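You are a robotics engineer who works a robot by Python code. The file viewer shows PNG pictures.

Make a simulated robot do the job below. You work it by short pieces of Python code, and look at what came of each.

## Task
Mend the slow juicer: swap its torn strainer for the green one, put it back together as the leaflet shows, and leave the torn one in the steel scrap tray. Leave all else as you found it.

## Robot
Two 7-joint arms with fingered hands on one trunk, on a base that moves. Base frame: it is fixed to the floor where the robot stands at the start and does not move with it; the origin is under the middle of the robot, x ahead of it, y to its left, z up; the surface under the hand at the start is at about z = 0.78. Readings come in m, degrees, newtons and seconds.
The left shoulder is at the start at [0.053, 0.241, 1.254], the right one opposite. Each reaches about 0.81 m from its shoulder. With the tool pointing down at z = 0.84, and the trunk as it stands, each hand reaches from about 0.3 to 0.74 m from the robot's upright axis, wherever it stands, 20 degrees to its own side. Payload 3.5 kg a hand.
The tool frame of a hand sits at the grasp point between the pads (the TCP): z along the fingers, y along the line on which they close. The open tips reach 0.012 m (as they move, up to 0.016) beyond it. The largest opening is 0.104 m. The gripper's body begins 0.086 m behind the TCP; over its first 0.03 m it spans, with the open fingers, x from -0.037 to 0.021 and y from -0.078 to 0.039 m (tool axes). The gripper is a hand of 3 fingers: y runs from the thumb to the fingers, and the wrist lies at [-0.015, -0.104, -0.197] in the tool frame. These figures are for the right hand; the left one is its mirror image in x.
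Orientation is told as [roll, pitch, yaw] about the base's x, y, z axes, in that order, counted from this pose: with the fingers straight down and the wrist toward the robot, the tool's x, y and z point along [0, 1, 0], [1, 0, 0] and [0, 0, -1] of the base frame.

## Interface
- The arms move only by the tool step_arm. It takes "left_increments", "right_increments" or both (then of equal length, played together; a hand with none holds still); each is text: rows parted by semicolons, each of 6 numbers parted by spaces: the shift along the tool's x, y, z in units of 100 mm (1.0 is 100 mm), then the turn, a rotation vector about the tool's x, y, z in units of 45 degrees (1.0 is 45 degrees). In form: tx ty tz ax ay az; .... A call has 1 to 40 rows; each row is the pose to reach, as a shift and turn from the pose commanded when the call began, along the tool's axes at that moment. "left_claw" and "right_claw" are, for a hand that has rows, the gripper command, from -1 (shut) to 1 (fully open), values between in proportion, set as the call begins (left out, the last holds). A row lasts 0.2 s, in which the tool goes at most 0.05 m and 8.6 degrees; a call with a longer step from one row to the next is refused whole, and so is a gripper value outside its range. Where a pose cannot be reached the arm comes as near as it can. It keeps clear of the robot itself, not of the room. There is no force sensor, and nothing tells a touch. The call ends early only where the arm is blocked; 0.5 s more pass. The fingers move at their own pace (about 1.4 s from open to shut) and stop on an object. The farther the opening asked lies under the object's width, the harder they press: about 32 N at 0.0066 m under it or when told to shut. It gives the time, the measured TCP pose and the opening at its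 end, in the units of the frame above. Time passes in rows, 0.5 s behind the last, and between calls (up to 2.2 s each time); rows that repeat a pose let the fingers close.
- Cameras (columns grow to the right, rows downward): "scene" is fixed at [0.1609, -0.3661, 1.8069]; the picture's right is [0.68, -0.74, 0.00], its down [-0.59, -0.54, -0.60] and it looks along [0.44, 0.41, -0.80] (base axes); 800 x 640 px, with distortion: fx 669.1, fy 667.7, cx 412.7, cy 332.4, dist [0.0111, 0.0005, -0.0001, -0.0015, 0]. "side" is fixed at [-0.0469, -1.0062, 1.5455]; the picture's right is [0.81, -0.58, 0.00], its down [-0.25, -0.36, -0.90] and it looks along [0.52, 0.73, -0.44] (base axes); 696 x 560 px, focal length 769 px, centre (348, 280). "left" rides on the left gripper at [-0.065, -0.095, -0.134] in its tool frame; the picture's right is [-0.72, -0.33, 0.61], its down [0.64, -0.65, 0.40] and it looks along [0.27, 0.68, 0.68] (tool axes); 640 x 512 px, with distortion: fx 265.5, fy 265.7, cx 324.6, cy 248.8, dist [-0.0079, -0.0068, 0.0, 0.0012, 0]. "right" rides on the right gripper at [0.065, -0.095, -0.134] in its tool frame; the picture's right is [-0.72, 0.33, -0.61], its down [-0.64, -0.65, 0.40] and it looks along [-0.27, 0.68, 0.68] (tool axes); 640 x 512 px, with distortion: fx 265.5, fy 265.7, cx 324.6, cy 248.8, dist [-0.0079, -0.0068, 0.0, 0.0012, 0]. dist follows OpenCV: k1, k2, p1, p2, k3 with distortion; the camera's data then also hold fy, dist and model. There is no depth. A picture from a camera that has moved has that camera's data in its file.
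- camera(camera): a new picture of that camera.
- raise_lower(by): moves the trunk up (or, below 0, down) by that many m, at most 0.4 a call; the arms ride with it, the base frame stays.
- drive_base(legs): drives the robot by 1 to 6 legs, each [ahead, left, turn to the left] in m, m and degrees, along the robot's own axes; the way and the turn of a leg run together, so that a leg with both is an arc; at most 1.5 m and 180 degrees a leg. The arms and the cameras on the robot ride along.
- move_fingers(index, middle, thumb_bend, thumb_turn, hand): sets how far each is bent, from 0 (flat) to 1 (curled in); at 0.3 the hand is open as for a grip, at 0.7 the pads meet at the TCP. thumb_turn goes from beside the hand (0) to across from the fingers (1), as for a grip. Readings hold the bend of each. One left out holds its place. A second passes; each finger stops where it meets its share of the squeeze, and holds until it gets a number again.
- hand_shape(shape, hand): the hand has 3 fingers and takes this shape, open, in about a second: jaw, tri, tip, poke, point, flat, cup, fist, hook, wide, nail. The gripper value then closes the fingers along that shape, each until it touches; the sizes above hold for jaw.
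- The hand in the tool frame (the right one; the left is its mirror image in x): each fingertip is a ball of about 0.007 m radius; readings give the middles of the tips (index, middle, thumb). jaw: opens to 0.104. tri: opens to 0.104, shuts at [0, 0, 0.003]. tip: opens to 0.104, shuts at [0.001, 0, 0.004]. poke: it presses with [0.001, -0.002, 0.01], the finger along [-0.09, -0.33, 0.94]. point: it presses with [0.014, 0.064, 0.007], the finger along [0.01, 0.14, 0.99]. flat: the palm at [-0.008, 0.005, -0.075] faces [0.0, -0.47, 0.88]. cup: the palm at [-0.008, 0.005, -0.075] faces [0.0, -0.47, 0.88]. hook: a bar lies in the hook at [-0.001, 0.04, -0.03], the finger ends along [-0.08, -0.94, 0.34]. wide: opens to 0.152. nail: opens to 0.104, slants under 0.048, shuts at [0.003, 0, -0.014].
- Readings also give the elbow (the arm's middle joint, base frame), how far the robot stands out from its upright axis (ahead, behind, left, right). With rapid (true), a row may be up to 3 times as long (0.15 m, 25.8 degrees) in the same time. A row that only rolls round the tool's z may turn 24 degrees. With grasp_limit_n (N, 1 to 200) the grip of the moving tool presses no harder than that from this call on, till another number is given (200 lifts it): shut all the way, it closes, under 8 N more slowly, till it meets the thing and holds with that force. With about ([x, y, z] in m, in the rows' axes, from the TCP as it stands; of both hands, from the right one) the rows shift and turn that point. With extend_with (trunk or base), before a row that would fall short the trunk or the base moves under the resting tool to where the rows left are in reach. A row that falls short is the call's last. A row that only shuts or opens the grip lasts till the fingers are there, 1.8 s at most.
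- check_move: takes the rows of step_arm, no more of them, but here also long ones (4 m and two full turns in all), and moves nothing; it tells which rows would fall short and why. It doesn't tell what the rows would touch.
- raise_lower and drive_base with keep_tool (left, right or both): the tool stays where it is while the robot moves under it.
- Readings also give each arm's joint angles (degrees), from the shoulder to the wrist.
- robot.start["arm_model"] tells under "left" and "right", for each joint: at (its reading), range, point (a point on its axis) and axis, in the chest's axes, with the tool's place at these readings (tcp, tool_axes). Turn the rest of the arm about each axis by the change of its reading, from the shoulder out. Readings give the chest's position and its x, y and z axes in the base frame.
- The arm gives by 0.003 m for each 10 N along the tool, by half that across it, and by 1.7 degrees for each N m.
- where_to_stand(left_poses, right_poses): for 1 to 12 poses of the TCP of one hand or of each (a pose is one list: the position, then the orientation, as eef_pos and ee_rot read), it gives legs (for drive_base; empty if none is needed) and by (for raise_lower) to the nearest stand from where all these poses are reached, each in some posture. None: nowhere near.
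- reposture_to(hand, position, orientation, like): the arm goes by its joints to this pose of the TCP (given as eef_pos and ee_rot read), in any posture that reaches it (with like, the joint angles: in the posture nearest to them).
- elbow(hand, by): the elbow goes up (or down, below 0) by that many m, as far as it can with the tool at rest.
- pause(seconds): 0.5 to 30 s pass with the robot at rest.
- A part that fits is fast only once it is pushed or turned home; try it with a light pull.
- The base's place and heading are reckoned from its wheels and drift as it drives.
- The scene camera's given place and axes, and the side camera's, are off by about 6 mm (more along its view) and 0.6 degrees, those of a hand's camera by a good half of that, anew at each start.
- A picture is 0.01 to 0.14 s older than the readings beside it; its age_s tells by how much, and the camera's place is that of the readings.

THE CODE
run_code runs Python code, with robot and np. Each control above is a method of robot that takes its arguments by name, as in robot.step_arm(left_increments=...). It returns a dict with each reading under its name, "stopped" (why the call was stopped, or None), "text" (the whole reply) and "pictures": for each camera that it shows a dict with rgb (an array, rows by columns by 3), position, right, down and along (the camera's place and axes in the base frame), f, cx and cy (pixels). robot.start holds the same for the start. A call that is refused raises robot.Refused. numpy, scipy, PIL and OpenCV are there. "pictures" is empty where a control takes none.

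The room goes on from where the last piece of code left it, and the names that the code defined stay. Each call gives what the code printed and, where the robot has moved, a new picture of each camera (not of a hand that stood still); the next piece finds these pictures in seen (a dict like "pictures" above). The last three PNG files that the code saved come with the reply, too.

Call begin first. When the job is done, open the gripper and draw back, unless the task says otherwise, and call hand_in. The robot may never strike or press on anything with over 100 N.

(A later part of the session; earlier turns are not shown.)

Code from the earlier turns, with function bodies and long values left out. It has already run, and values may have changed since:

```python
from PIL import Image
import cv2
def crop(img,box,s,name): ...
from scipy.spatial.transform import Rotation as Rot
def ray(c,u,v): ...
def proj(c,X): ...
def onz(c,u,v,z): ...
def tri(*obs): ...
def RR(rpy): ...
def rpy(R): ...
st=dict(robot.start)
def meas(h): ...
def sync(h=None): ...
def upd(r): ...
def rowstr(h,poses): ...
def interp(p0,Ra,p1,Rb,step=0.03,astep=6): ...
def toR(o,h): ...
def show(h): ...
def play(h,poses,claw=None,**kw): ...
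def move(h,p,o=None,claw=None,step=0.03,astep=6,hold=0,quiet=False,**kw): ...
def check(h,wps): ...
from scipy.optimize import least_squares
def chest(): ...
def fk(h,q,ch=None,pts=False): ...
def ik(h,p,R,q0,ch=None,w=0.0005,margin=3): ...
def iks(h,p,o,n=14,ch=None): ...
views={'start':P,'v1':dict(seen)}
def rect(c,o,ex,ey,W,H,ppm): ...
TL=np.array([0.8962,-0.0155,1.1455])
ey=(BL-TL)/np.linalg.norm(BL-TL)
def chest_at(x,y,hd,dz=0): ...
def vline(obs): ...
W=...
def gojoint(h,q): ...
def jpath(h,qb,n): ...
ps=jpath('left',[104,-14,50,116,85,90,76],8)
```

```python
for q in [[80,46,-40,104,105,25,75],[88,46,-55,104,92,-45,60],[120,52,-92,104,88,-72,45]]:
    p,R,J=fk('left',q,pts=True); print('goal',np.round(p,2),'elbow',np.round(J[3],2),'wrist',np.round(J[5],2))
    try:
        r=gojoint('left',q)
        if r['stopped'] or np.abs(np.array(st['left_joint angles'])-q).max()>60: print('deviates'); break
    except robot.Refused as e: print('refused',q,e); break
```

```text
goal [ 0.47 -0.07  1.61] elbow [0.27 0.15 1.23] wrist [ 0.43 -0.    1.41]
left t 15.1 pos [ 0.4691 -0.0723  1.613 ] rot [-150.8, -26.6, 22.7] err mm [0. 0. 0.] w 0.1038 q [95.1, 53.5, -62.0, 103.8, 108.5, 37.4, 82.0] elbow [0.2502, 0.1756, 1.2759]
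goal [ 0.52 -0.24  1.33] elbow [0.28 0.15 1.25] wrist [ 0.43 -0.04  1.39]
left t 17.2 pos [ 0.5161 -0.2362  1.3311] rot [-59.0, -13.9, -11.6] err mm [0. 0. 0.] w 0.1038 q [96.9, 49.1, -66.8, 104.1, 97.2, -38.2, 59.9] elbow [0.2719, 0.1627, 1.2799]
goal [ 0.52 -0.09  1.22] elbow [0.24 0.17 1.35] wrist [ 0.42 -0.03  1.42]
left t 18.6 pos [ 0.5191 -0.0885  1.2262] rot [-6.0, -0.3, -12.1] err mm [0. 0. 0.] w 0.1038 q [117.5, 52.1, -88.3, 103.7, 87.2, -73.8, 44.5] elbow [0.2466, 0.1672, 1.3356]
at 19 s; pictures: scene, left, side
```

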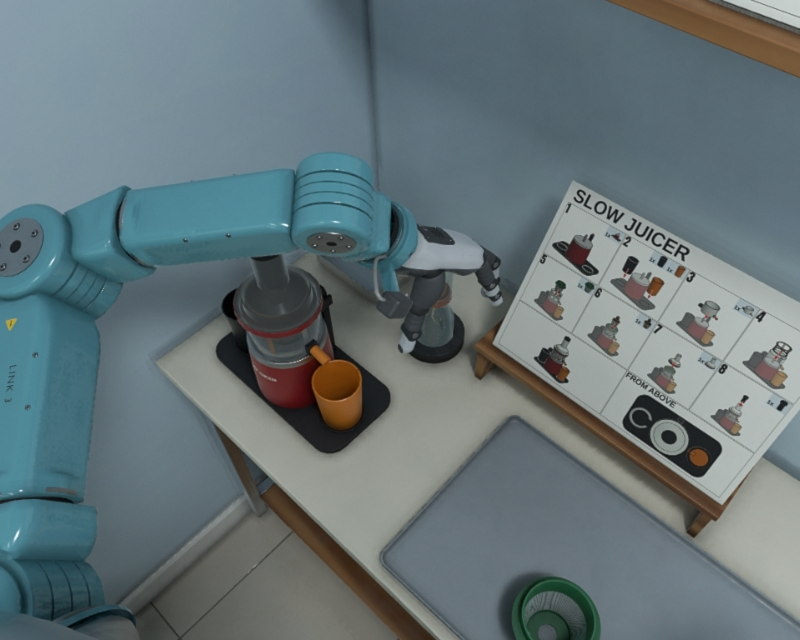

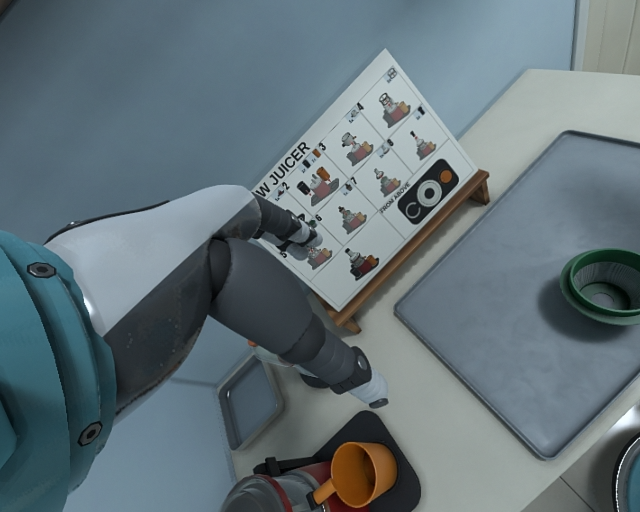

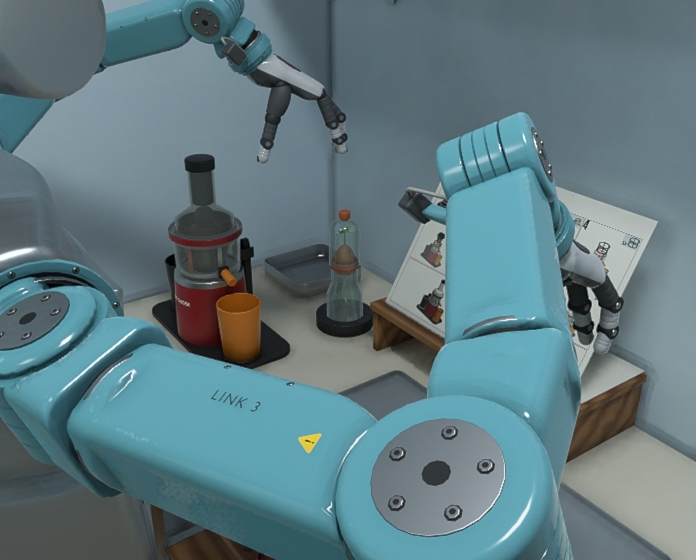

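```python
views['v6']=dict(seen)
qa=np.array(st['right_joint angles']); qb=np.array([5,25,15,110,-110,15,-110])
for s in np.linspace(0,1,7):
    p,R,J=fk('right',qa+(qb-qa)*s,pts=True); print(np.round(p,2),'z',np.round(R[:,2],1),'elbow',np.round(J[3],2),'wrist',np.round(J[5],2))
try: r=gojoint('right',qb)
except robot.Refused as e: print(e)
```

```text
[ 0.44 -0.62  1.18] z [ 0.  0. -1.] elbow [ 0.14 -0.82  1.29] wrist [ 0.34 -0.64  1.37]
[ 0.48 -0.53  1.18] z [ 0.1  0.2 -1. ] elbow [ 0.19 -0.8   1.27] wrist [ 0.36 -0.6   1.36]
[ 0.5  -0.44  1.2 ] z [ 0.1  0.5 -0.8] elbow [ 0.22 -0.78  1.22] wrist [ 0.38 -0.58  1.33]
[ 0.51 -0.4   1.23] z [ 0.1  0.8 -0.6] elbow [ 0.23 -0.75  1.16] wrist [ 0.4  -0.58  1.3 ]
[ 0.53 -0.42  1.25] z [ 0.2  1.  -0.2] elbow [ 0.21 -0.73  1.09] wrist [ 0.41 -0.6   1.24]
[ 0.56 -0.51  1.23] z [0.4 0.9 0.2] elbow [ 0.16 -0.7   1.03] wrist [ 0.39 -0.65  1.17]
[ 0.54 -0.65  1.15] z [0.7 0.6 0.4] elbow [ 0.08 -0.67  0.99] wrist [ 0.34 -0.7   1.08]
it found no way there; nothing moved
at 19 s; pictures: scene, side
```

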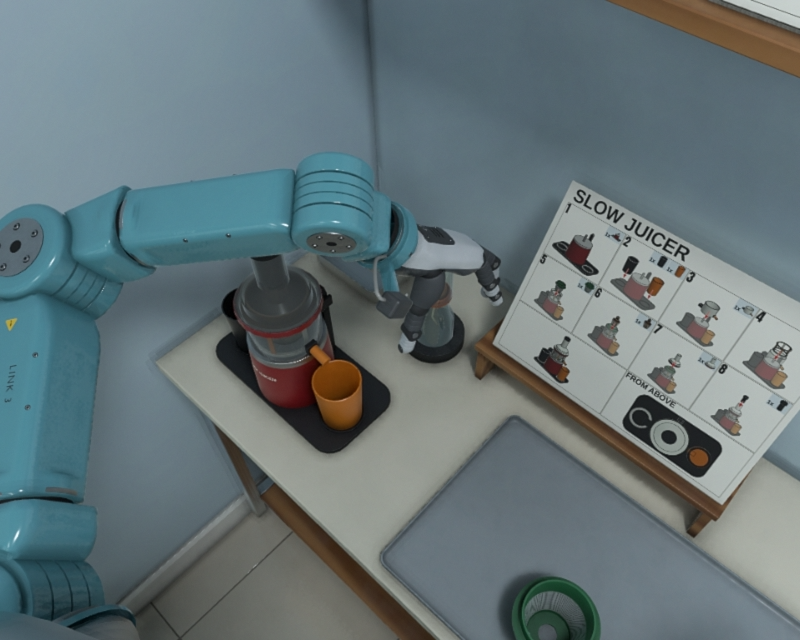

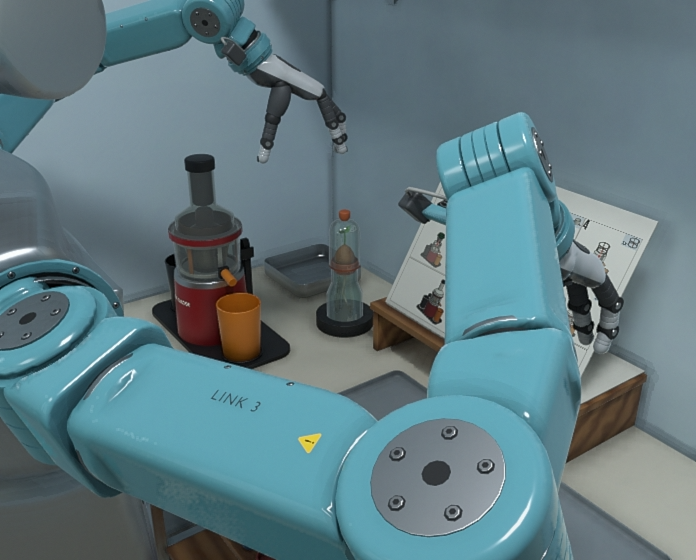

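```python
check('right',[([0.42,-0.75,1.08],[0,0,-15]),([0.36,-0.88,0.95],[0,0,-35])])
r=move('right',[0.42,-0.75,1.08],[0,0,-15],step=0.04)
r=move('right',[0.36,-0.88,0.95],[0,0,-35],step=0.04)
r=upd(robot.elbow(hand='right',by=-0.12)); show('right')
```

```text
right every row is in reach
right fingertips at the last pose, as now bent (base frame): [[0.411, -0.907, 0.947], [0.402, -0.921, 0.946], [0.312, -0.845, 0.948]]
right t 20.1 pos [ 0.417  -0.7486  1.0815] rot [-0.2, -0.1, -15.0] err mm [-3.   1.4  1.5] w 0.1038 q [102.3, 95.1, -92.5, 121.8, -113.9, 67.1, -134.2] elbow [0.0493, -0.8321, 1.255]
right t 21.6 pos [ 0.3591 -0.8794  0.9514] rot [0.1, -0.1, -35.0] err mm [-0.9  0.6  1.4] w 0.1038 q [92.2, 104.3, -107.9, 109.6, -130.3, 45.7, -120.1] elbow [0.0026, -0.8316, 1.2459]
right t 23.6 pos [ 0.3592 -0.8795  0.9511] rot [0.0, -0.1, -35.0] err mm [-0.8  0.5  1.1] w 0.1038 q [149.1, 120.6, -141.4, 109.5, -135.3, 66.0, -142.5] elbow [-0.0144, -0.7999, 1.1316]
at 24 s; pictures: scene, right, side
```

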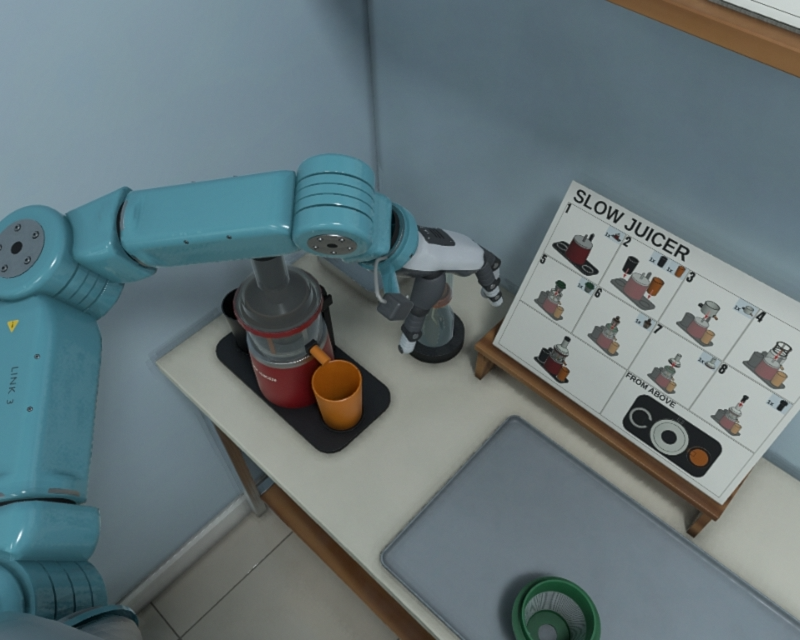

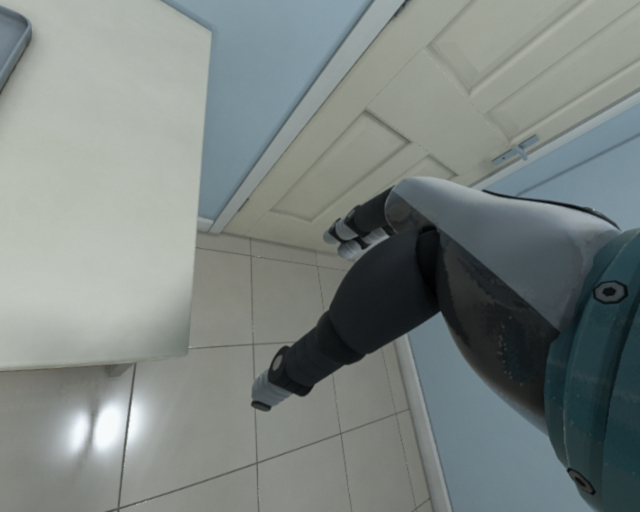

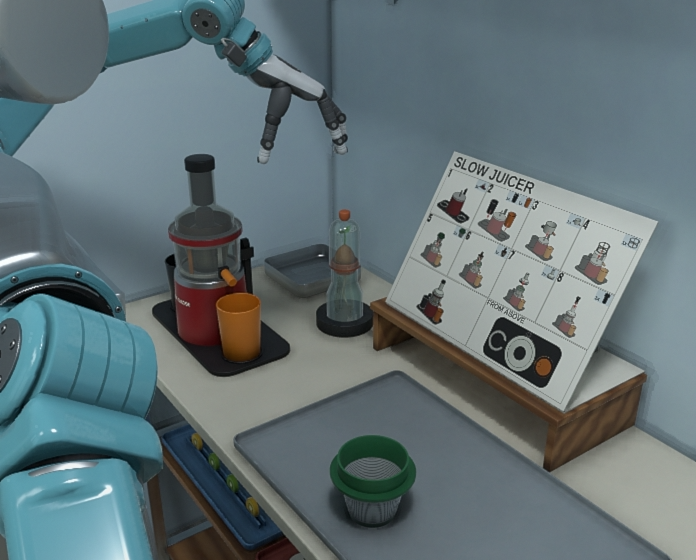

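```python
r=upd(robot.drive_base(legs=[[0.03,0.10,0]])); sync(); print(st['robot x, y, heading'],st['chest position'],st['chest axes']); show('left')
ch=chest(); q=st['left_joint angles']
for p,y in [([0.505,0.24,1.27],0),([0.505,0.24,1.12],0),([0.505,0.24,1.0],0),([0.52,0,1.2],-20),([0.45,-0.18,0.88],-30),([0.6,-0.18,0.88],-30),([0.55,-0.28,0.88],-40),([0.46,-0.346,0.87],-40)]:
    q,e,a=ik('left',np.array(p),RR([0,0,y]),q,ch,margin=8)
    print('  ',p,y,np.round(q),round(e,3),round(a,1),np.round(fk('left',q,ch,True)[2][3],2))
```

```text
[0.0301, -0.1941, -0.3] [0.0623, -0.1932, 1.2554] [[0.9958, -0.0045, -0.0914], [0.0045, 1.0, -0.0002], [0.0914, -0.0003, 0.9958]]
left t 25.4 pos [0.5483 0.0086 1.2242] rot [-5.7, -0.4, -12.1] err mm [0. 0. 0.] w 0.1038 q [118.5, 52.0, -88.8, 103.6, 87.5, -74.0, 44.5] elbow [0.2734, 0.2654, 1.334]
   [0.505, 0.24, 1.27] 0 [126.  74. -86.  95.  88. -88.  21.] 0.0 0.0 [0.18 0.33 1.31]
   [0.505, 0.24, 1.12] 0 [113.  85. -97. 109.  79. -66.  27.] 0.0 0.0 [0.14 0.34 1.27]
   [0.505, 0.24, 1.0] 0 [ 100.   85. -106.  109.   66.  -47.   35.] 0.0 0.0 [0.14 0.34 1.25]
   [0.52, 0, 1.2] -20 [122.  54. -94. 112.  87. -71.  42.] 0.0 0.0 [0.27 0.27 1.34]
   [0.45, -0.18, 0.88] -30 [  76.   26. -104.  112.   28.  -62.   75.] 0.0 0.0 [0.35 0.15 1.15]
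   [0.6, -0.18, 0.88] -30 [  79.   17. -100.   75.   51.  -43.   47.] 0.0 0.0 [0.37 0.1  1.17]
   [0.55, -0.28, 0.88] -40 [  78.    5. -101.   73.   50.  -45.   47.] 0.0 0.0 [0.37 0.04 1.16]
   [0.46, -0.346, 0.87] -40 [  74.   -3. -101.   82.   36.  -56.   63.] 0.0 0.0 [0.36 0.   1.14]
at 25 s; pictures: scene, right, left, side
```

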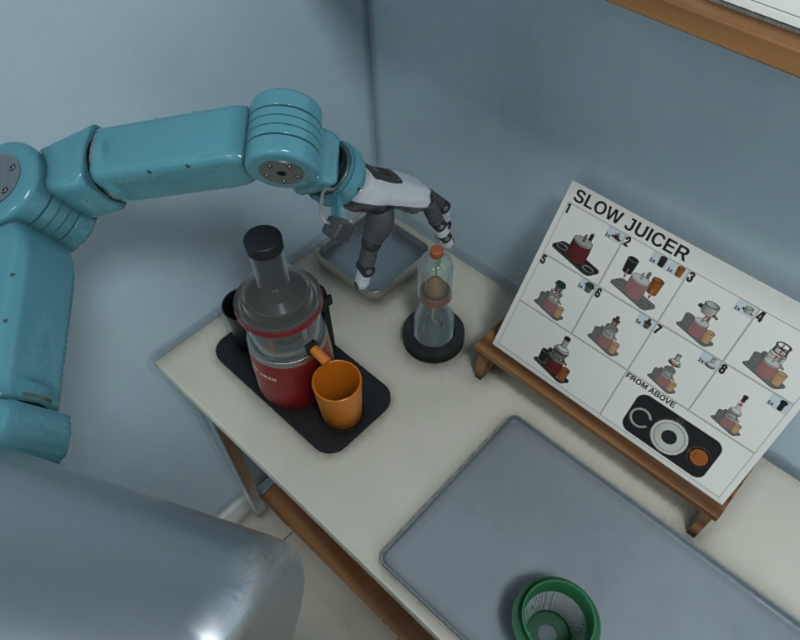

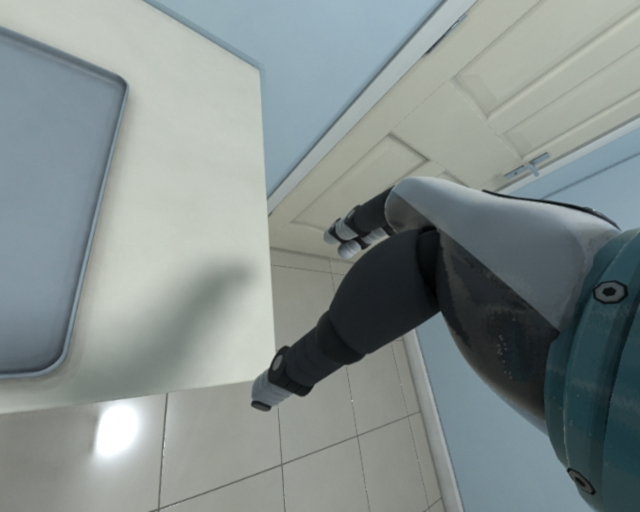

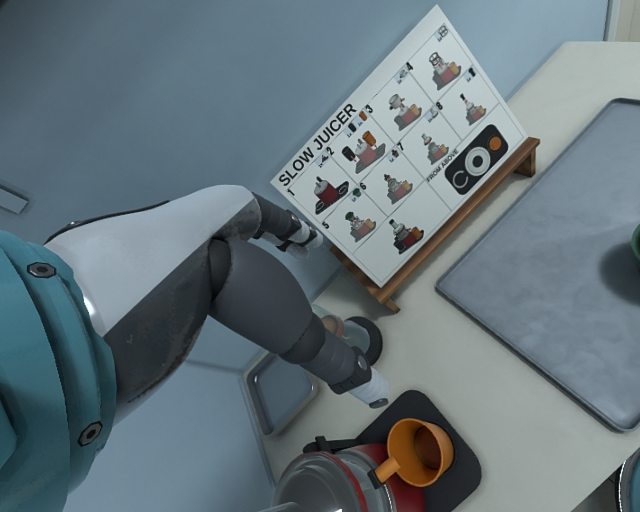

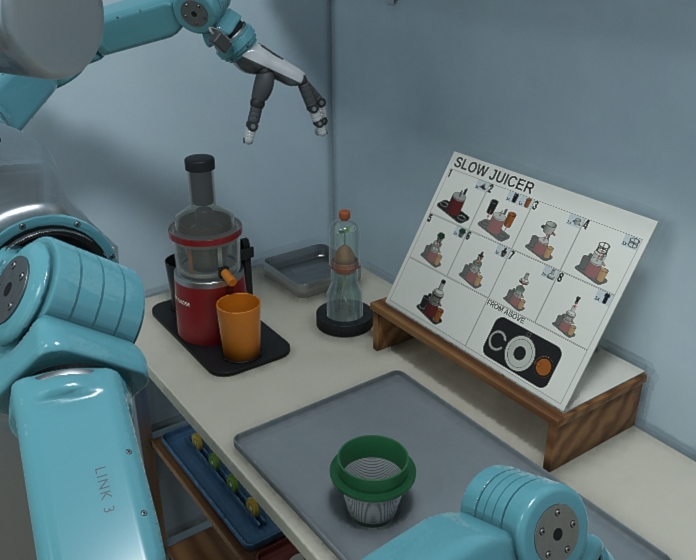

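```python
def snap(name,cams=('left',)):
    d={}
    for c in cams:
        r=robot.camera(camera=c); d[c]=r['pictures'][c]
    d['pose']=meas('left'); d['tips']=np.array(st['left_fingertips']); views[name]=d; return d
def goto(h,p,o=None,tol=0.0007,n=2,quiet=False,**kw):
    # closed loop on the measured pose
    p=np.array(p,float);R=toR(o,h)
    sync(h); r=move(h,p,R,quiet=True,**kw)
    for i in range(n):
        if r['stopped']: break
        pm,Rm=meas(h)
        if np.linalg.norm(pm-p)<tol and Rot.from_matrix(Rm.T@R).magnitude()<np.radians(0.3): break
        sync(h); r=move(h,p,R,quiet=True)
    if not quiet: show(h)
    return r
cal=[([0.50,0.0,1.22],[0,0,0]),([0.50,0.22,1.24],[0,0,-40]),([0.50,0.24,1.20],[0,0,0]),([0.50,0.24,1.22],[0,0,40]),([0.42,0.26,1.20],[0,0,0]),
     ([0.52,0.05,1.15],[0,0,-50]),([0.58,-0.12,1.05],[0,0,-20]),([0.5,-0.1,1.05],[0,0,25]),([0.55,-0.1,1.1],[20,-20,-30]),([0.46,-0.30,1.0],[0,0,-40])]
check('left',cal)
for i,(p,o) in enumerate(cal):
    r=goto('left',p,o,n=0,step=0.04,astep=8,hold=2)
    if r['stopped']: break
    snap('c%d'%i,('left','scene','side'))
def montage(ims,cols,name,s=1):
    h,w=ims[0].shape[:2]; rows=(len(ims)+cols-1)//cols
    M=np.zeros((rows*h,cols*w,3),np.uint8)
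    for i,m in enumerate(ims): M[i//cols*h:(i//cols+1)*h,i%cols*w:(i%cols+1)*w]=m
    im=Image.fromarray(M); im.resize((int(im.width*s),int(im.height*s)),Image.LANCZOS).save(name)
montage([views['c%d'%i]['left']['rgb'] for i in range(9)],3,'a.png')
```

```text
left every row is in reach
left fingertips at the last pose, as now bent (base frame): [[0.501, -0.342, 0.997], [0.512, -0.329, 0.996], [0.415, -0.262, 0.998]]
left t 26.3 pos [0.5017 0.0004 1.2203] rot [-0.2, 0.0, -0.2] err mm [1.7 0.4 0.3] w 0.1038 q [123.2, 50.4, -90.4, 116.4, 81.6, -85.9, 66.5] elbow [0.2736, 0.2622, 1.3514]
left t 28.4 pos [0.4987 0.2161 1.2406] rot [0.1, 0.1, -40.0] err mm [-1.3 -3.9  0.6] w 0.1038 q [117.7, 73.7, -82.3, 86.7, 109.8, -85.3, -21.7] elbow [0.1876, 0.3278, 1.2993]
left t 30.0 pos [0.5006 0.2431 1.1995] rot [0.0, -0.2, 0.3] err mm [ 0.6  3.1 -0.5] w 0.1038 q [114.2, 81.5, -84.6, 104.3, 84.0, -78.7, 23.7] elbow [0.1518, 0.3426, 1.2821]
left t 31.6 pos [0.4994 0.2411 1.2212] rot [0.0, 0.0, 40.0] err mm [-0.6  1.1  1.2] w 0.1038 q [118.0, 72.1, -86.2, 107.6, 68.4, -101.1, 68.1] elbow [0.1933, 0.3261, 1.3054]
left t 33.1 pos [0.4173 0.2591 1.1986] rot [0.0, -0.1, -0.1] err mm [-2.7 -0.9 -1.4] w 0.1038 q [116.5, 95.6, -81.1, 117.1, 88.2, -83.4, 21.8] elbow [0.0794, 0.3489, 1.2609]
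left t 35.5 pos [0.5197 0.0498 1.1524] rot [-0.2, 0.2, -50.2] err mm [-0.3 -0.2  2.4] w 0.1038 q [106.6, 62.8, -88.3, 103.8, 103.6, -63.9, -8.8] elbow [0.2432, 0.3031, 1.2947]
left t 37.4 pos [ 0.5849 -0.1193  1.0492] rot [-0.1, 0.1, -19.8] err mm [ 4.9  0.7 -0.8] w 0.1038 q [100.7, 30.3, -99.4, 97.6, 63.4, -59.7, 57.4] elbow [0.3565, 0.1749, 1.2821]
left t 39.0 pos [ 0.4972 -0.0988  1.0471] rot [0.0, -0.3, 25.1] err mm [-2.8  1.2 -2.9] w 0.1038 q [100.4, 24.7, -98.7, 115.2, 58.1, -98.6, 115.3] elbow [0.3691, 0.1475, 1.2821]
left t 41.1 pos [ 0.5498 -0.1008  1.1023] rot [20.1, -19.9, -30.3] err mm [-0.2 -0.8  2.3] w 0.1038 q [110.5, 35.7, -110.1, 124.6, 30.9, -68.8, 74.9] elbow [0.3345, 0.198, 1.3237]
left t 43.1 pos [ 0.4629 -0.2992  1.0004] rot [-0.2, 0.1, -40.0] err mm [2.9 0.8 0.4] w 0.1038 q [99.6, 5.7, -105.5, 100.7, 55.9, -56.4, 70.2] elbow [0.3872, 0.0488, 1.27]
at 43 s; pictures: scene, left, side, a.png
```

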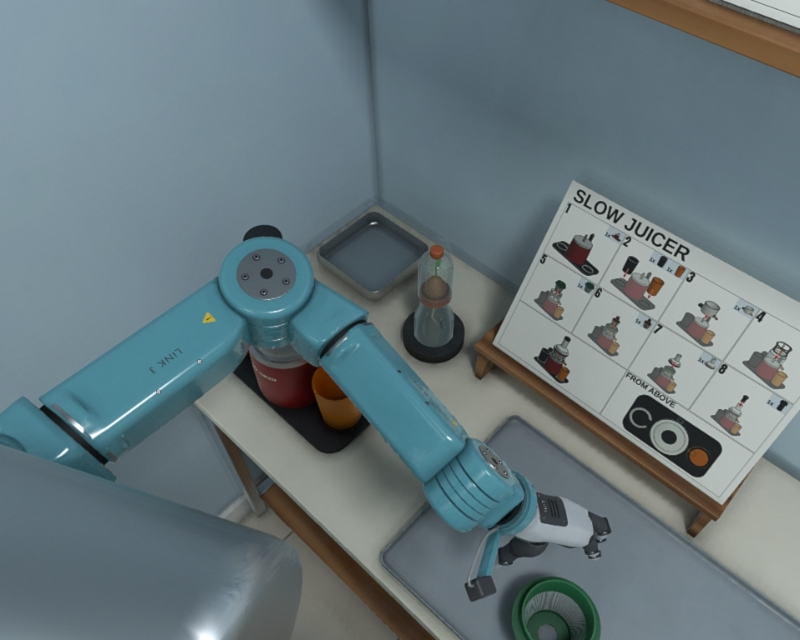

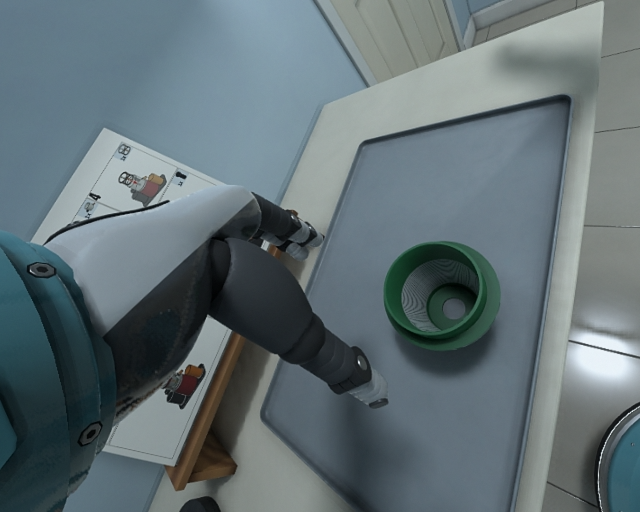

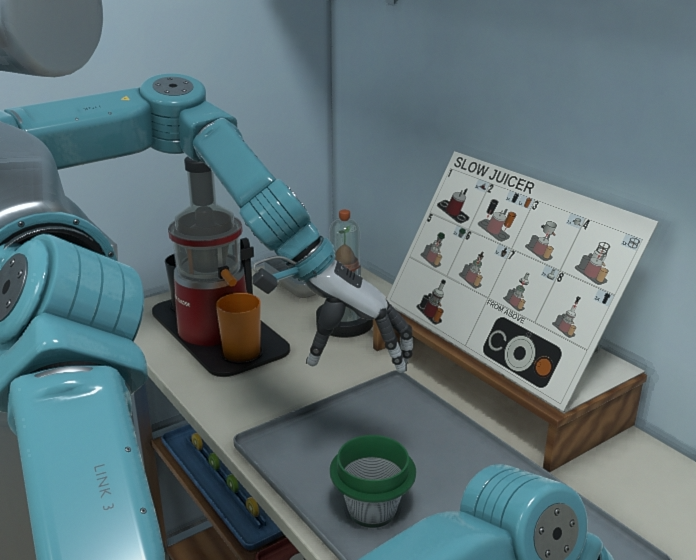

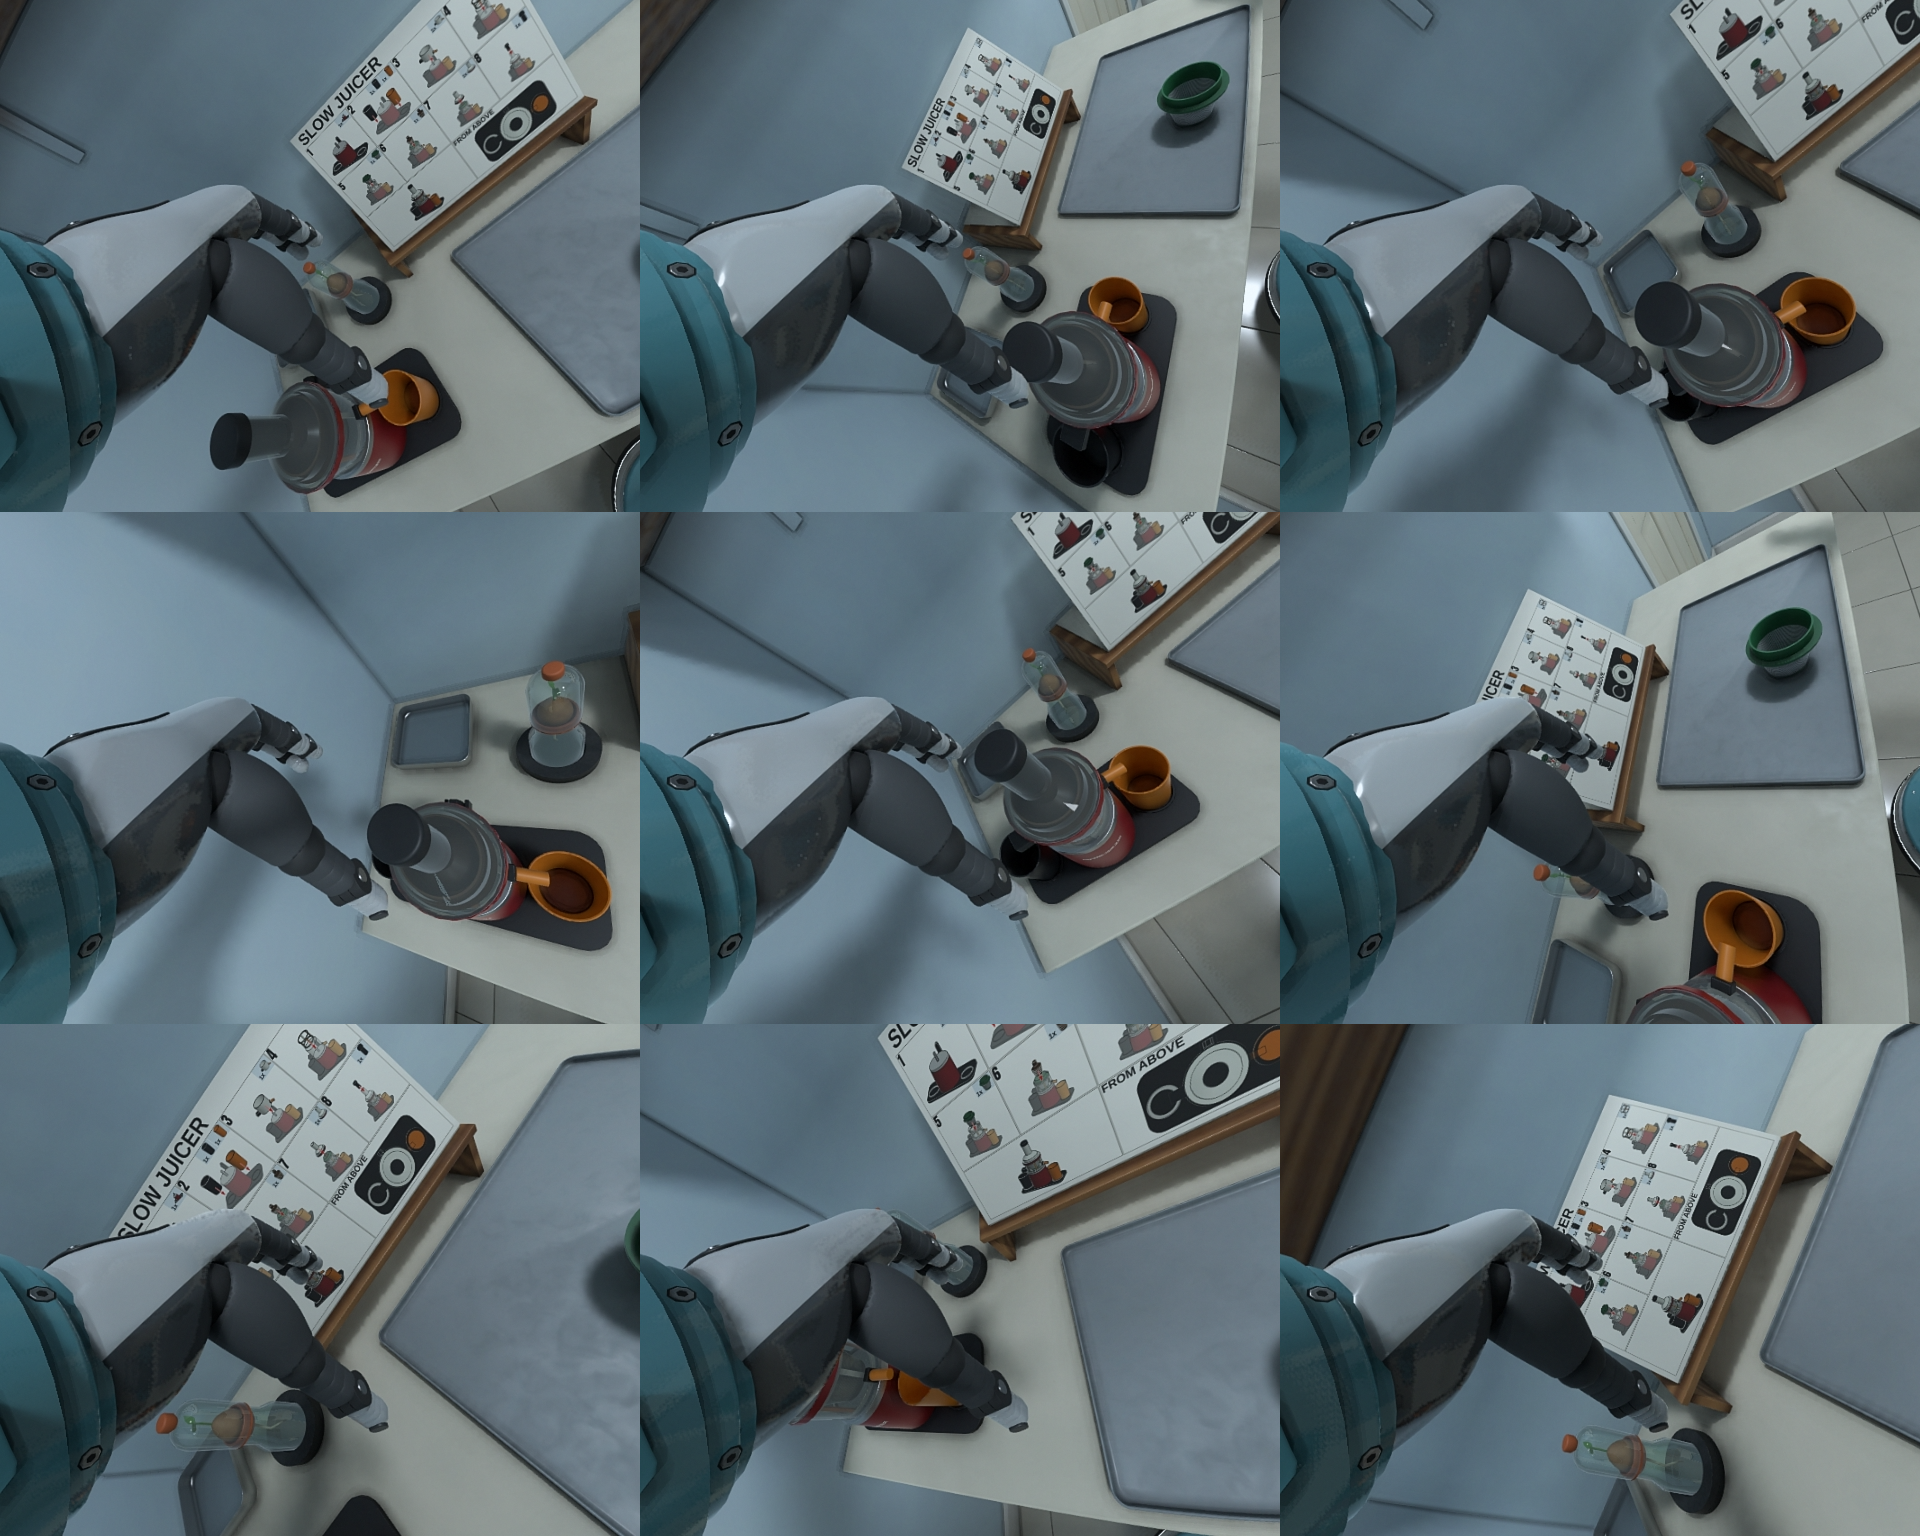

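```python
ppm=1500
ex=np.array([0,-1.,0])
handmask=np.zeros((512,640),np.uint8)
cv2.fillPoly(handmask,[np.array([(0,225),(45,235),(160,195),(230,178),(270,195),(328,232),(322,262),(300,268),(320,315),(370,350),(395,385),(392,412),(365,412),(325,392),(275,360),(210,322),(180,375),(120,425),(70,511),(0,511)])],1)
def gray(a): return cv2.cvtColor(a,cv2.COLOR_RGB2GRAY).astype(np.float32)
ref=gray(rect(views['c2']['scene'],TL,ex,ey,0.43,0.31,ppm))
pts=cv2.goodFeaturesToTrack(cv2.GaussianBlur(ref,(0,0),2),70,0.03,30)[:,0]
obs=[] # (view,cam,ptid,u,v)
hw=22
def matchview(vn,cn,c):
    im=gray(rect(c,TL,ex,ey,0.43,0.31,ppm)); n=0
    for k,(x,y) in enumerate(pts):
        x=int(x);y=int(y); s=22
        if x-hw-s<0 or y-hw-s<0 or x+hw+s>=im.shape[1] or y+hw+s>=im.shape[0]: continue
        res=cv2.matchTemplate(im[y-hw-s:y+hw+s+1,x-hw-s:x+hw+s+1],ref[y-hw:y+hw+1,x-hw:x+hw+1],cv2.TM_CCOEFF_NORMED)
        j,i=np.unravel_index(res.argmax(),res.shape)
        if res[j,i]<0.85 or min(i,j)==0 or max(i,j)==2*s: continue
        dx=0.5*(res[j,i-1]-res[j,i+1])/(res[j,i-1]-2*res[j,i]+res[j,i+1]);dy=0.5*(res[j-1,i]-res[j+1,i])/(res[j-1,i]-2*res[j,i]+res[j+1,i])
        X=TL+ex*(x+i-s+dx)/ppm+ey*(y+j-s+dy)/ppm
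        u,v=proj(c,X)[0]
        if cn=='left' and (not(8<u<632 and 8<v<504) or handmask[int(v),int(u)]): continue
        obs.append((vn,cn,k,u,v)); n+=1
    return n
for i in range(10): print(i,matchview('c%d'%i,'left',views['c%d'%i]['left']),end='; ')
print(matchview('c2','scene',views['c2']['scene']),matchview('c2','side',views['c2']['side']))
# vase cap centroid
def capc(c,X):
    u,v=proj(c,X)[0]; H,Wd=c['rgb'].shape[:2]
    if not(15<u<Wd-15 and 15<v<H-15): return None
    a=c['rgb'].astype(float); m=((a[...,0]>1.45*a[...,1])&(a[...,0]>1.8*a[...,2])&(a[...,0]>60)).astype(np.uint8)
    n,lab,stt,cen=cv2.connectedComponentsWithStats(m)
    best=[(np.hypot(*(cen[k]-[u,v])),k) for k in range(1,n) if 40<stt[k,4]<900]
    if not best or min(best)[0]>12: return None
    return cen[min(best)[1]]
for vn,cn in [('c%d'%i,'left') for i in range(10)]+[('c2','scene'),('c2','side')]:
    p=capc(views[vn][cn],[0.743,0.116,1.012])
    if p is not None: obs.append((vn,cn,100,*p)); print(vn,cn,p)
crop(views['c2']['scene']['rgb'],(140,120,400,420),4,'a.png')
crop(views['c2']['side']['rgb'],(80,60,330,400),4,'b.png')
```

```text
0 51; 1 53; 2 18; 3 0; 4 14; 5 32; 6 38; 7 23; 8 43; 9 6; 54 53
c0 left [308.8554 267.6627]
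c1 left [328.4557 253.6076]
c2 left [408.237  168.0667]
c3 left [552.8774 158.4434]
c4 left [388.9524 142.7619]
c5 left [261.     360.2179]
c6 left [166.1875 399.    ]
c8 left [289.2896 419.235 ]
c2 scene [436.2283 251.5827]
c2 side [344.0519 214.5714]
at 43 s; pictures: a.png, b.png
```

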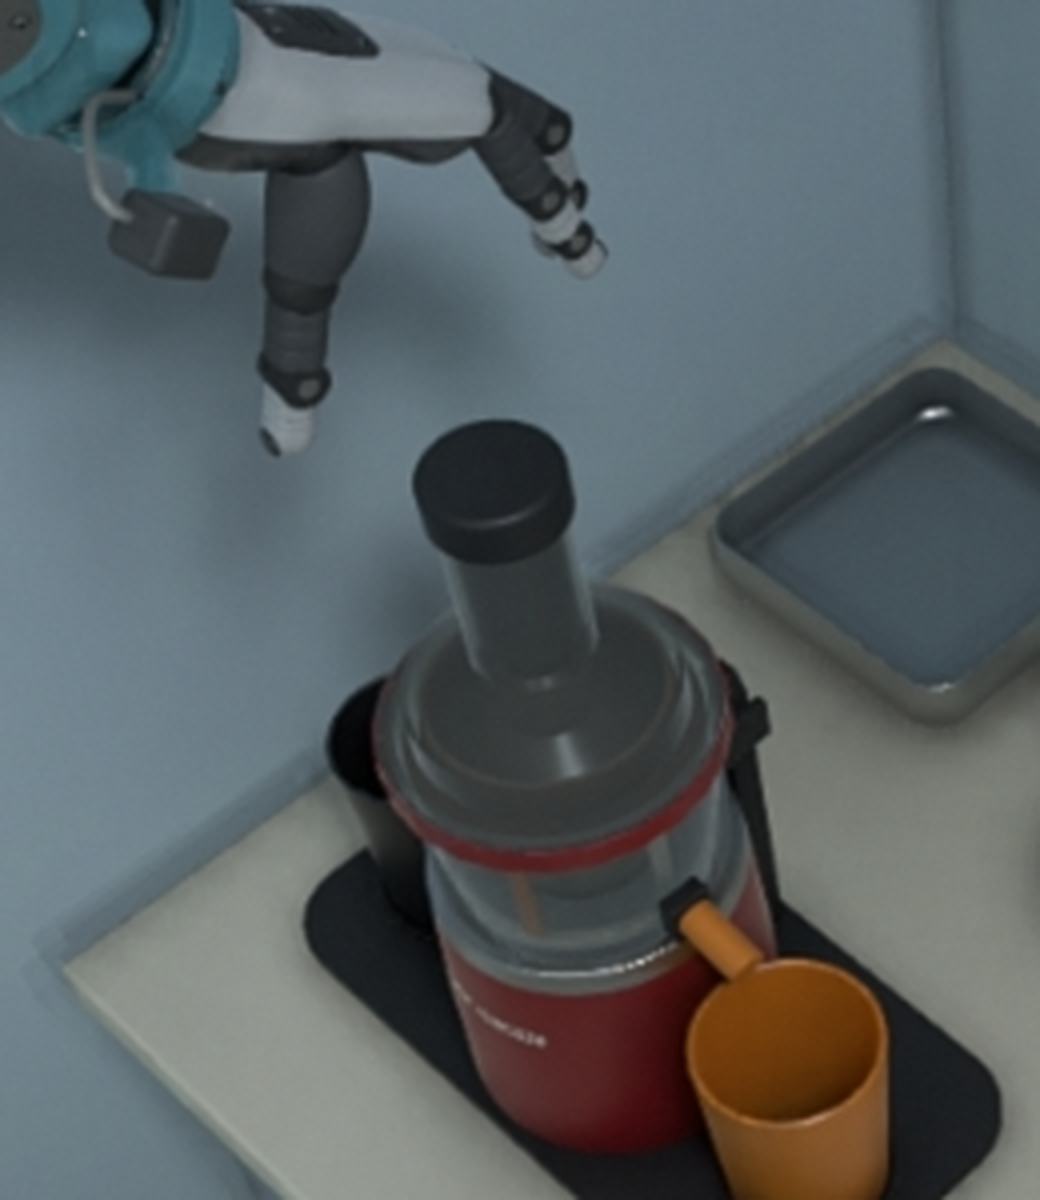

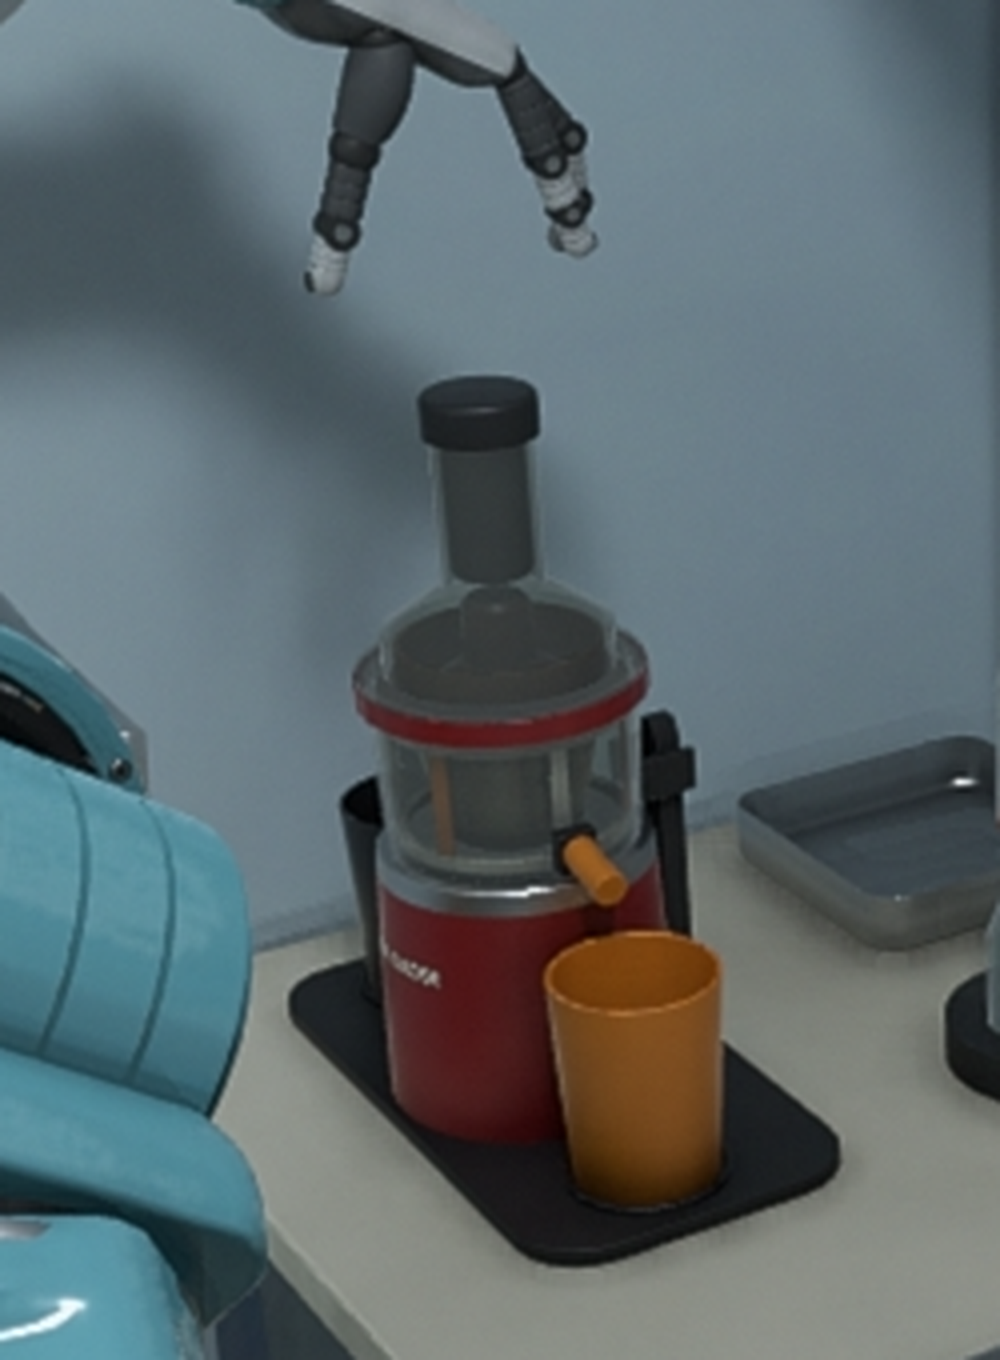

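```python
from scipy.sparse import lil_matrix
def corr(c,x):
    A=np.array([c['right'],c['down'],c['along']]).T
    U,_,Vt=np.linalg.svd(A);A=U@Vt
    B=A@Rot.from_rotvec(x[3:]).as_matrix(); d=dict(c)
    d['position']=np.array(c['position'])+A@x[:3]; d['right'],d['down'],d['along']=B.T; return d
from collections import Counter,defaultdict
cnt=Counter(o[2] for o in obs); ids=[k for k in cnt if cnt[k]>=3]; idx={k:i for i,k in enumerate(ids)}
X0=np.array([tri(*[(views[o[0]][o[1]],o[3],o[4]) for o in obs if o[2]==k])[0] for k in ids])
grp=defaultdict(list)
for o in obs:
    if o[2] in idx: grp[(o[0],o[1])].append((idx[o[2]],o[3],o[4]))
grp={k:np.array(v) for k,v in grp.items()}
CI={'left':0,'scene':1,'side':2}
vl=[k[0] for k in grp if k[1]=='left']
def resid(x,det=False):
    X=x[18+6*len(vl):].reshape(-1,3); out=[]
    for (vn,cn),g in grp.items():
        c=corr(views[vn][cn],x[6*CI[cn]:6*CI[cn]+6])
        if cn=='left': j=vl.index(vn); c=corr(c,x[18+6*j:24+6*j])
        e=(proj(c,X[g[:,0].astype(int)])-g[:,1:])
        if det: print(vn,cn,len(g),np.round(np.sqrt((e**2).mean()),2),np.round(np.abs(e).max(),2))
        out.append(e.ravel()/0.3)
    out.append(x[:18]/np.array([.003]*3+[.005]*3+([.008]*3+[.012]*3)*2))
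    out.append(x[18:18+6*len(vl)]/np.array(([.0003]*3+[.001]*3)*len(vl)))
    return np.concatenate(out)
s=least_squares(resid,np.r_[np.zeros(18+6*len(vl)),X0.ravel()],loss='soft_l1',x_scale=0.001,max_nfev=25)
resid(s.x,True)
CAL={k:s.x[6*i:6*i+6].copy() for k,i in CI.items()}
for k in CAL: print(k,CAL[k][:3]*1000,np.degrees(CAL[k][3:]))
print(np.round(s.x[18:18+6*len(vl)].reshape(-1,6)*1000,2))
def C(d,cn): return corr(d[cn],CAL[cn]) if cn in CAL else d[cn]
def patch(c,X,half=20,s=8,marks=(),circles=()):
    u,v=proj(c,X)[0]; u0=int(u)-half; v0=int(v)-half
    im=np.array(Image.fromarray(c['rgb']).crop((u0,v0,u0+2*half,v0+2*half)).resize((2*half*s,2*half*s),Image.BICUBIC))
    for M,r in marks:
        p=(proj(c,M)[0]-[u0,v0]+0.5)*s; rr=r*c['f']/((M-c['position'])@c['along'])*s
        cv2.circle(im,(int(p[0]),int(p[1])),int(rr),(255,255,0),1,cv2.LINE_AA)
    for (x,y,z,r) in circles:
        a=np.linspace(0,2*np.pi,72,endpoint=False); p=(proj(c,np.c_[x+r*np.cos(a),y+r*np.sin(a),z+0*a])-[u0,v0]+0.5)*s
        for q in p: cv2.circle(im,(int(q[0]),int(q[1])),1,(255,255,0),-1)
    return im
ims=[]
for cn in ['scene','side']:
  for vn in ['c1','c2','c3','c4','c6','c9']:
    d=views[vn];p,R=d['pose'];T=p+d['tips']@R.T
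    ims.append(patch(C(d,cn),T[2],16,8,[(t,0.007) for t in T]))
montage(ims,6,'a.png')
```

```text
c0 left 52 0.06 0.27
c1 left 54 0.05 0.27
c2 left 19 0.07 0.22
c4 left 15 0.05 0.12
c5 left 33 0.07 0.36
c6 left 39 0.05 0.14
c7 left 23 0.06 0.13
c8 left 44 0.07 0.51
c9 left 6 0.07 0.14
c2 scene 54 0.04 0.29
c2 side 54 0.05 0.13
c3 left 1 0.06 0.08
left [-0.1393  1.092  -3.8462] [-0.0921  0.0974  0.0536]
scene [-2.4193  0.7334  4.9839] [-0.3195 -0.0682  0.0362]
side [-4.661   0.8904  2.6706] [-0.1196 -0.1859 -0.0613]
[[ 0.02 -0.36  0.44  0.46 -1.78 -0.74]
 [ 0.03  0.17 -0.06 -0.25  0.29 -1.08]
 [-0.18  0.18  0.08 -1.07 -1.38  0.34]
 [ 0.16  0.01 -0.04  0.14  1.44  0.54]
 [ 0.18  0.01  0.44 -1.12  1.8   0.19]
 [-0.26  0.21 -0.25 -0.1  -0.87 -0.24]
 [ 0.03  0.02 -0.52  0.57  0.45 -0.02]
 [ 0.03 -0.26  0.02  1.03  0.39  0.28]
 [-0.02 -0.02 -0.08 -0.23 -0.24  0.74]
 [-0.03 -0.06  0.01  0.22 -0.14 -0.24]]
at 43 s; pictures: a.png
```

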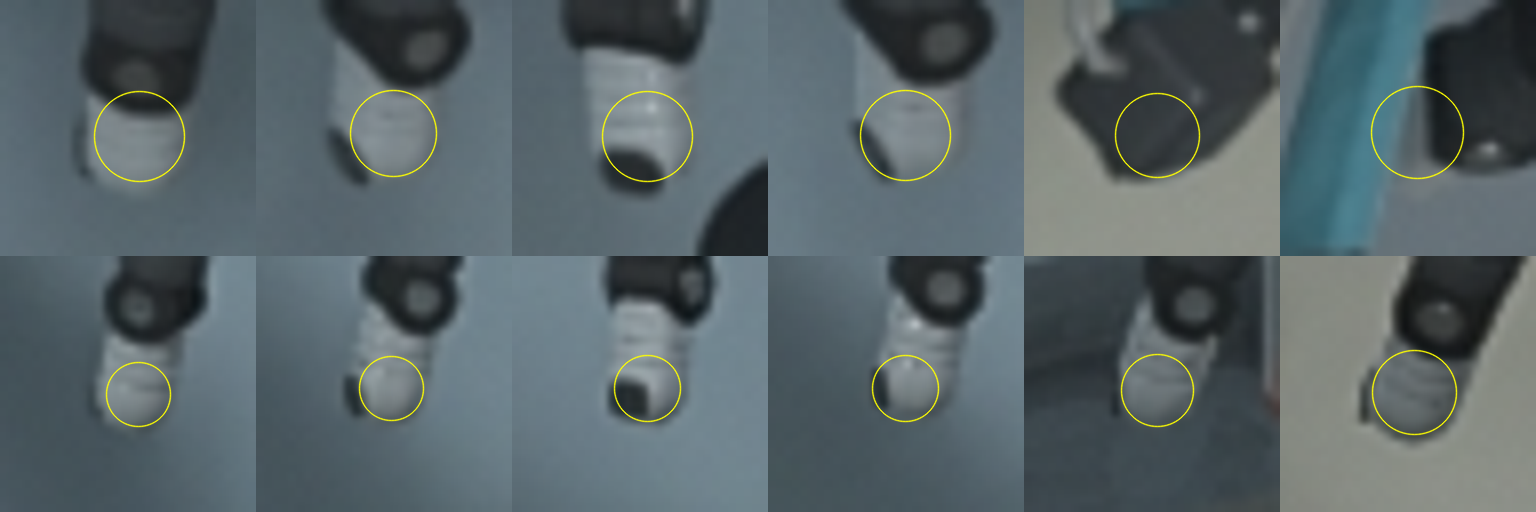

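```python
from scipy.ndimage import map_coordinates,gaussian_filter
def edgepts(c,cir,arc,sr=3,thr=2.0,mask=None,n=90,lim=0.15):
    x,y,z,r=cir; a=np.linspace(0,2*np.pi,n,endpoint=False)
    nv=np.c_[np.cos(a),np.sin(a),0*a]; X=np.array([x,y,z])+r*nv
    d=c['position']-X; d[:,2]=0; f=(nv*d).sum(1)/np.linalg.norm(d,axis=1)
    ok={'near':f>lim,'far':f<-lim,'all':f>-2}[arc]
    p=proj(c,X); t=proj(c,X+1e-4*np.c_[-np.sin(a),np.cos(a),0*a])-p; t/=np.linalg.norm(t,axis=1)[:,None]; nn=np.c_[t[:,1],-t[:,0]]
    H,Wd=c['rgb'].shape[:2]; im=gaussian_filter(c['rgb'].astype(float),(0.6,0.6,0)); ss=np.arange(-sr-0.5,sr+0.51,0.25); out=[]
    for i in np.where(ok)[0]:
        if not(6<p[i,0]<Wd-6 and 6<p[i,1]<H-6): continue
        if Wd==640 and (handmask if mask is None else mask)[int(p[i,1]),int(p[i,0])]: continue
        q=p[i]+ss[:,None]*nn[i]
        v=np.stack([map_coordinates(im[...,k],[q[:,1],q[:,0]],order=1) for k in range(3)],1)
        g=np.linalg.norm(v[4:]-v[:-4],axis=1); j=g.argmax()
        if g[j]<thr or j==0 or j==len(g)-1: continue
        out.append((a[i],*(p[i]+ss[j+2]*nn[i]),*nn[i]))
    return np.array(out).reshape(-1,5)
def fitc(cams,model,x0,srs=(5,3,2),thr=6,mask=None,verb=True):
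    x=np.array(x0,float)
    for sr in srs:
        E=[(c,k,edgepts(c,cir,arc,sr,thr,mask)) for c in cams for k,(cir,arc) in enumerate(model(x))]
        def f(x):
            M=model(x); o=[]
            for c,k,e in E:
                if len(e)==0: continue
                cx,cy,cz,r=M[k][0]
                p=proj(c,np.c_[cx+r*np.cos(e[:,0]),cy+r*np.sin(e[:,0]),cz+0*e[:,0]]); o.append(((p-e[:,1:3])*e[:,3:5]).sum(1))
            return np.concatenate(o)
        s=least_squares(f,x,loss='cauchy',f_scale=0.5,x_scale=0.001); x=s.x
    if verb: print(x,'n',len(s.fun),'med',np.round(np.median(np.abs(s.fun)),2))
    return x
cams=[C(views['c%d'%i],'left') for i in range(5)]+[C(views['c2'],'scene'),C(views['c2'],'side')]
mcap=lambda x:[((x[0],x[1],x[2],x[4]),'far'),((x[0],x[1],x[3],x[4]),'near')]
print(tri((cams[5],263,240),(cams[6],199.5,158),(cams[2],383,315),(cams[0],224,441),(cams[3],394,321)))
cap=fitc(cams,mcap,[0.505,0.24,1.133,1.113,0.027],srs=(8,5,3,2))
montage([patch(c,np.array([cap[0],cap[1],cap[3]]),45,4,circles=[m[0] for m in mcap(cap)]) for c in cams],4,'a.png')
```

```text
(array([0.5015, 0.2363, 1.1356]), [0.0022, 0.0027, 0.0025, 0.0008, 0.001])
[0.5025 0.2376 1.1363 1.1177 0.0261] n 530 med 0.49
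at 43 s; pictures: a.png
```

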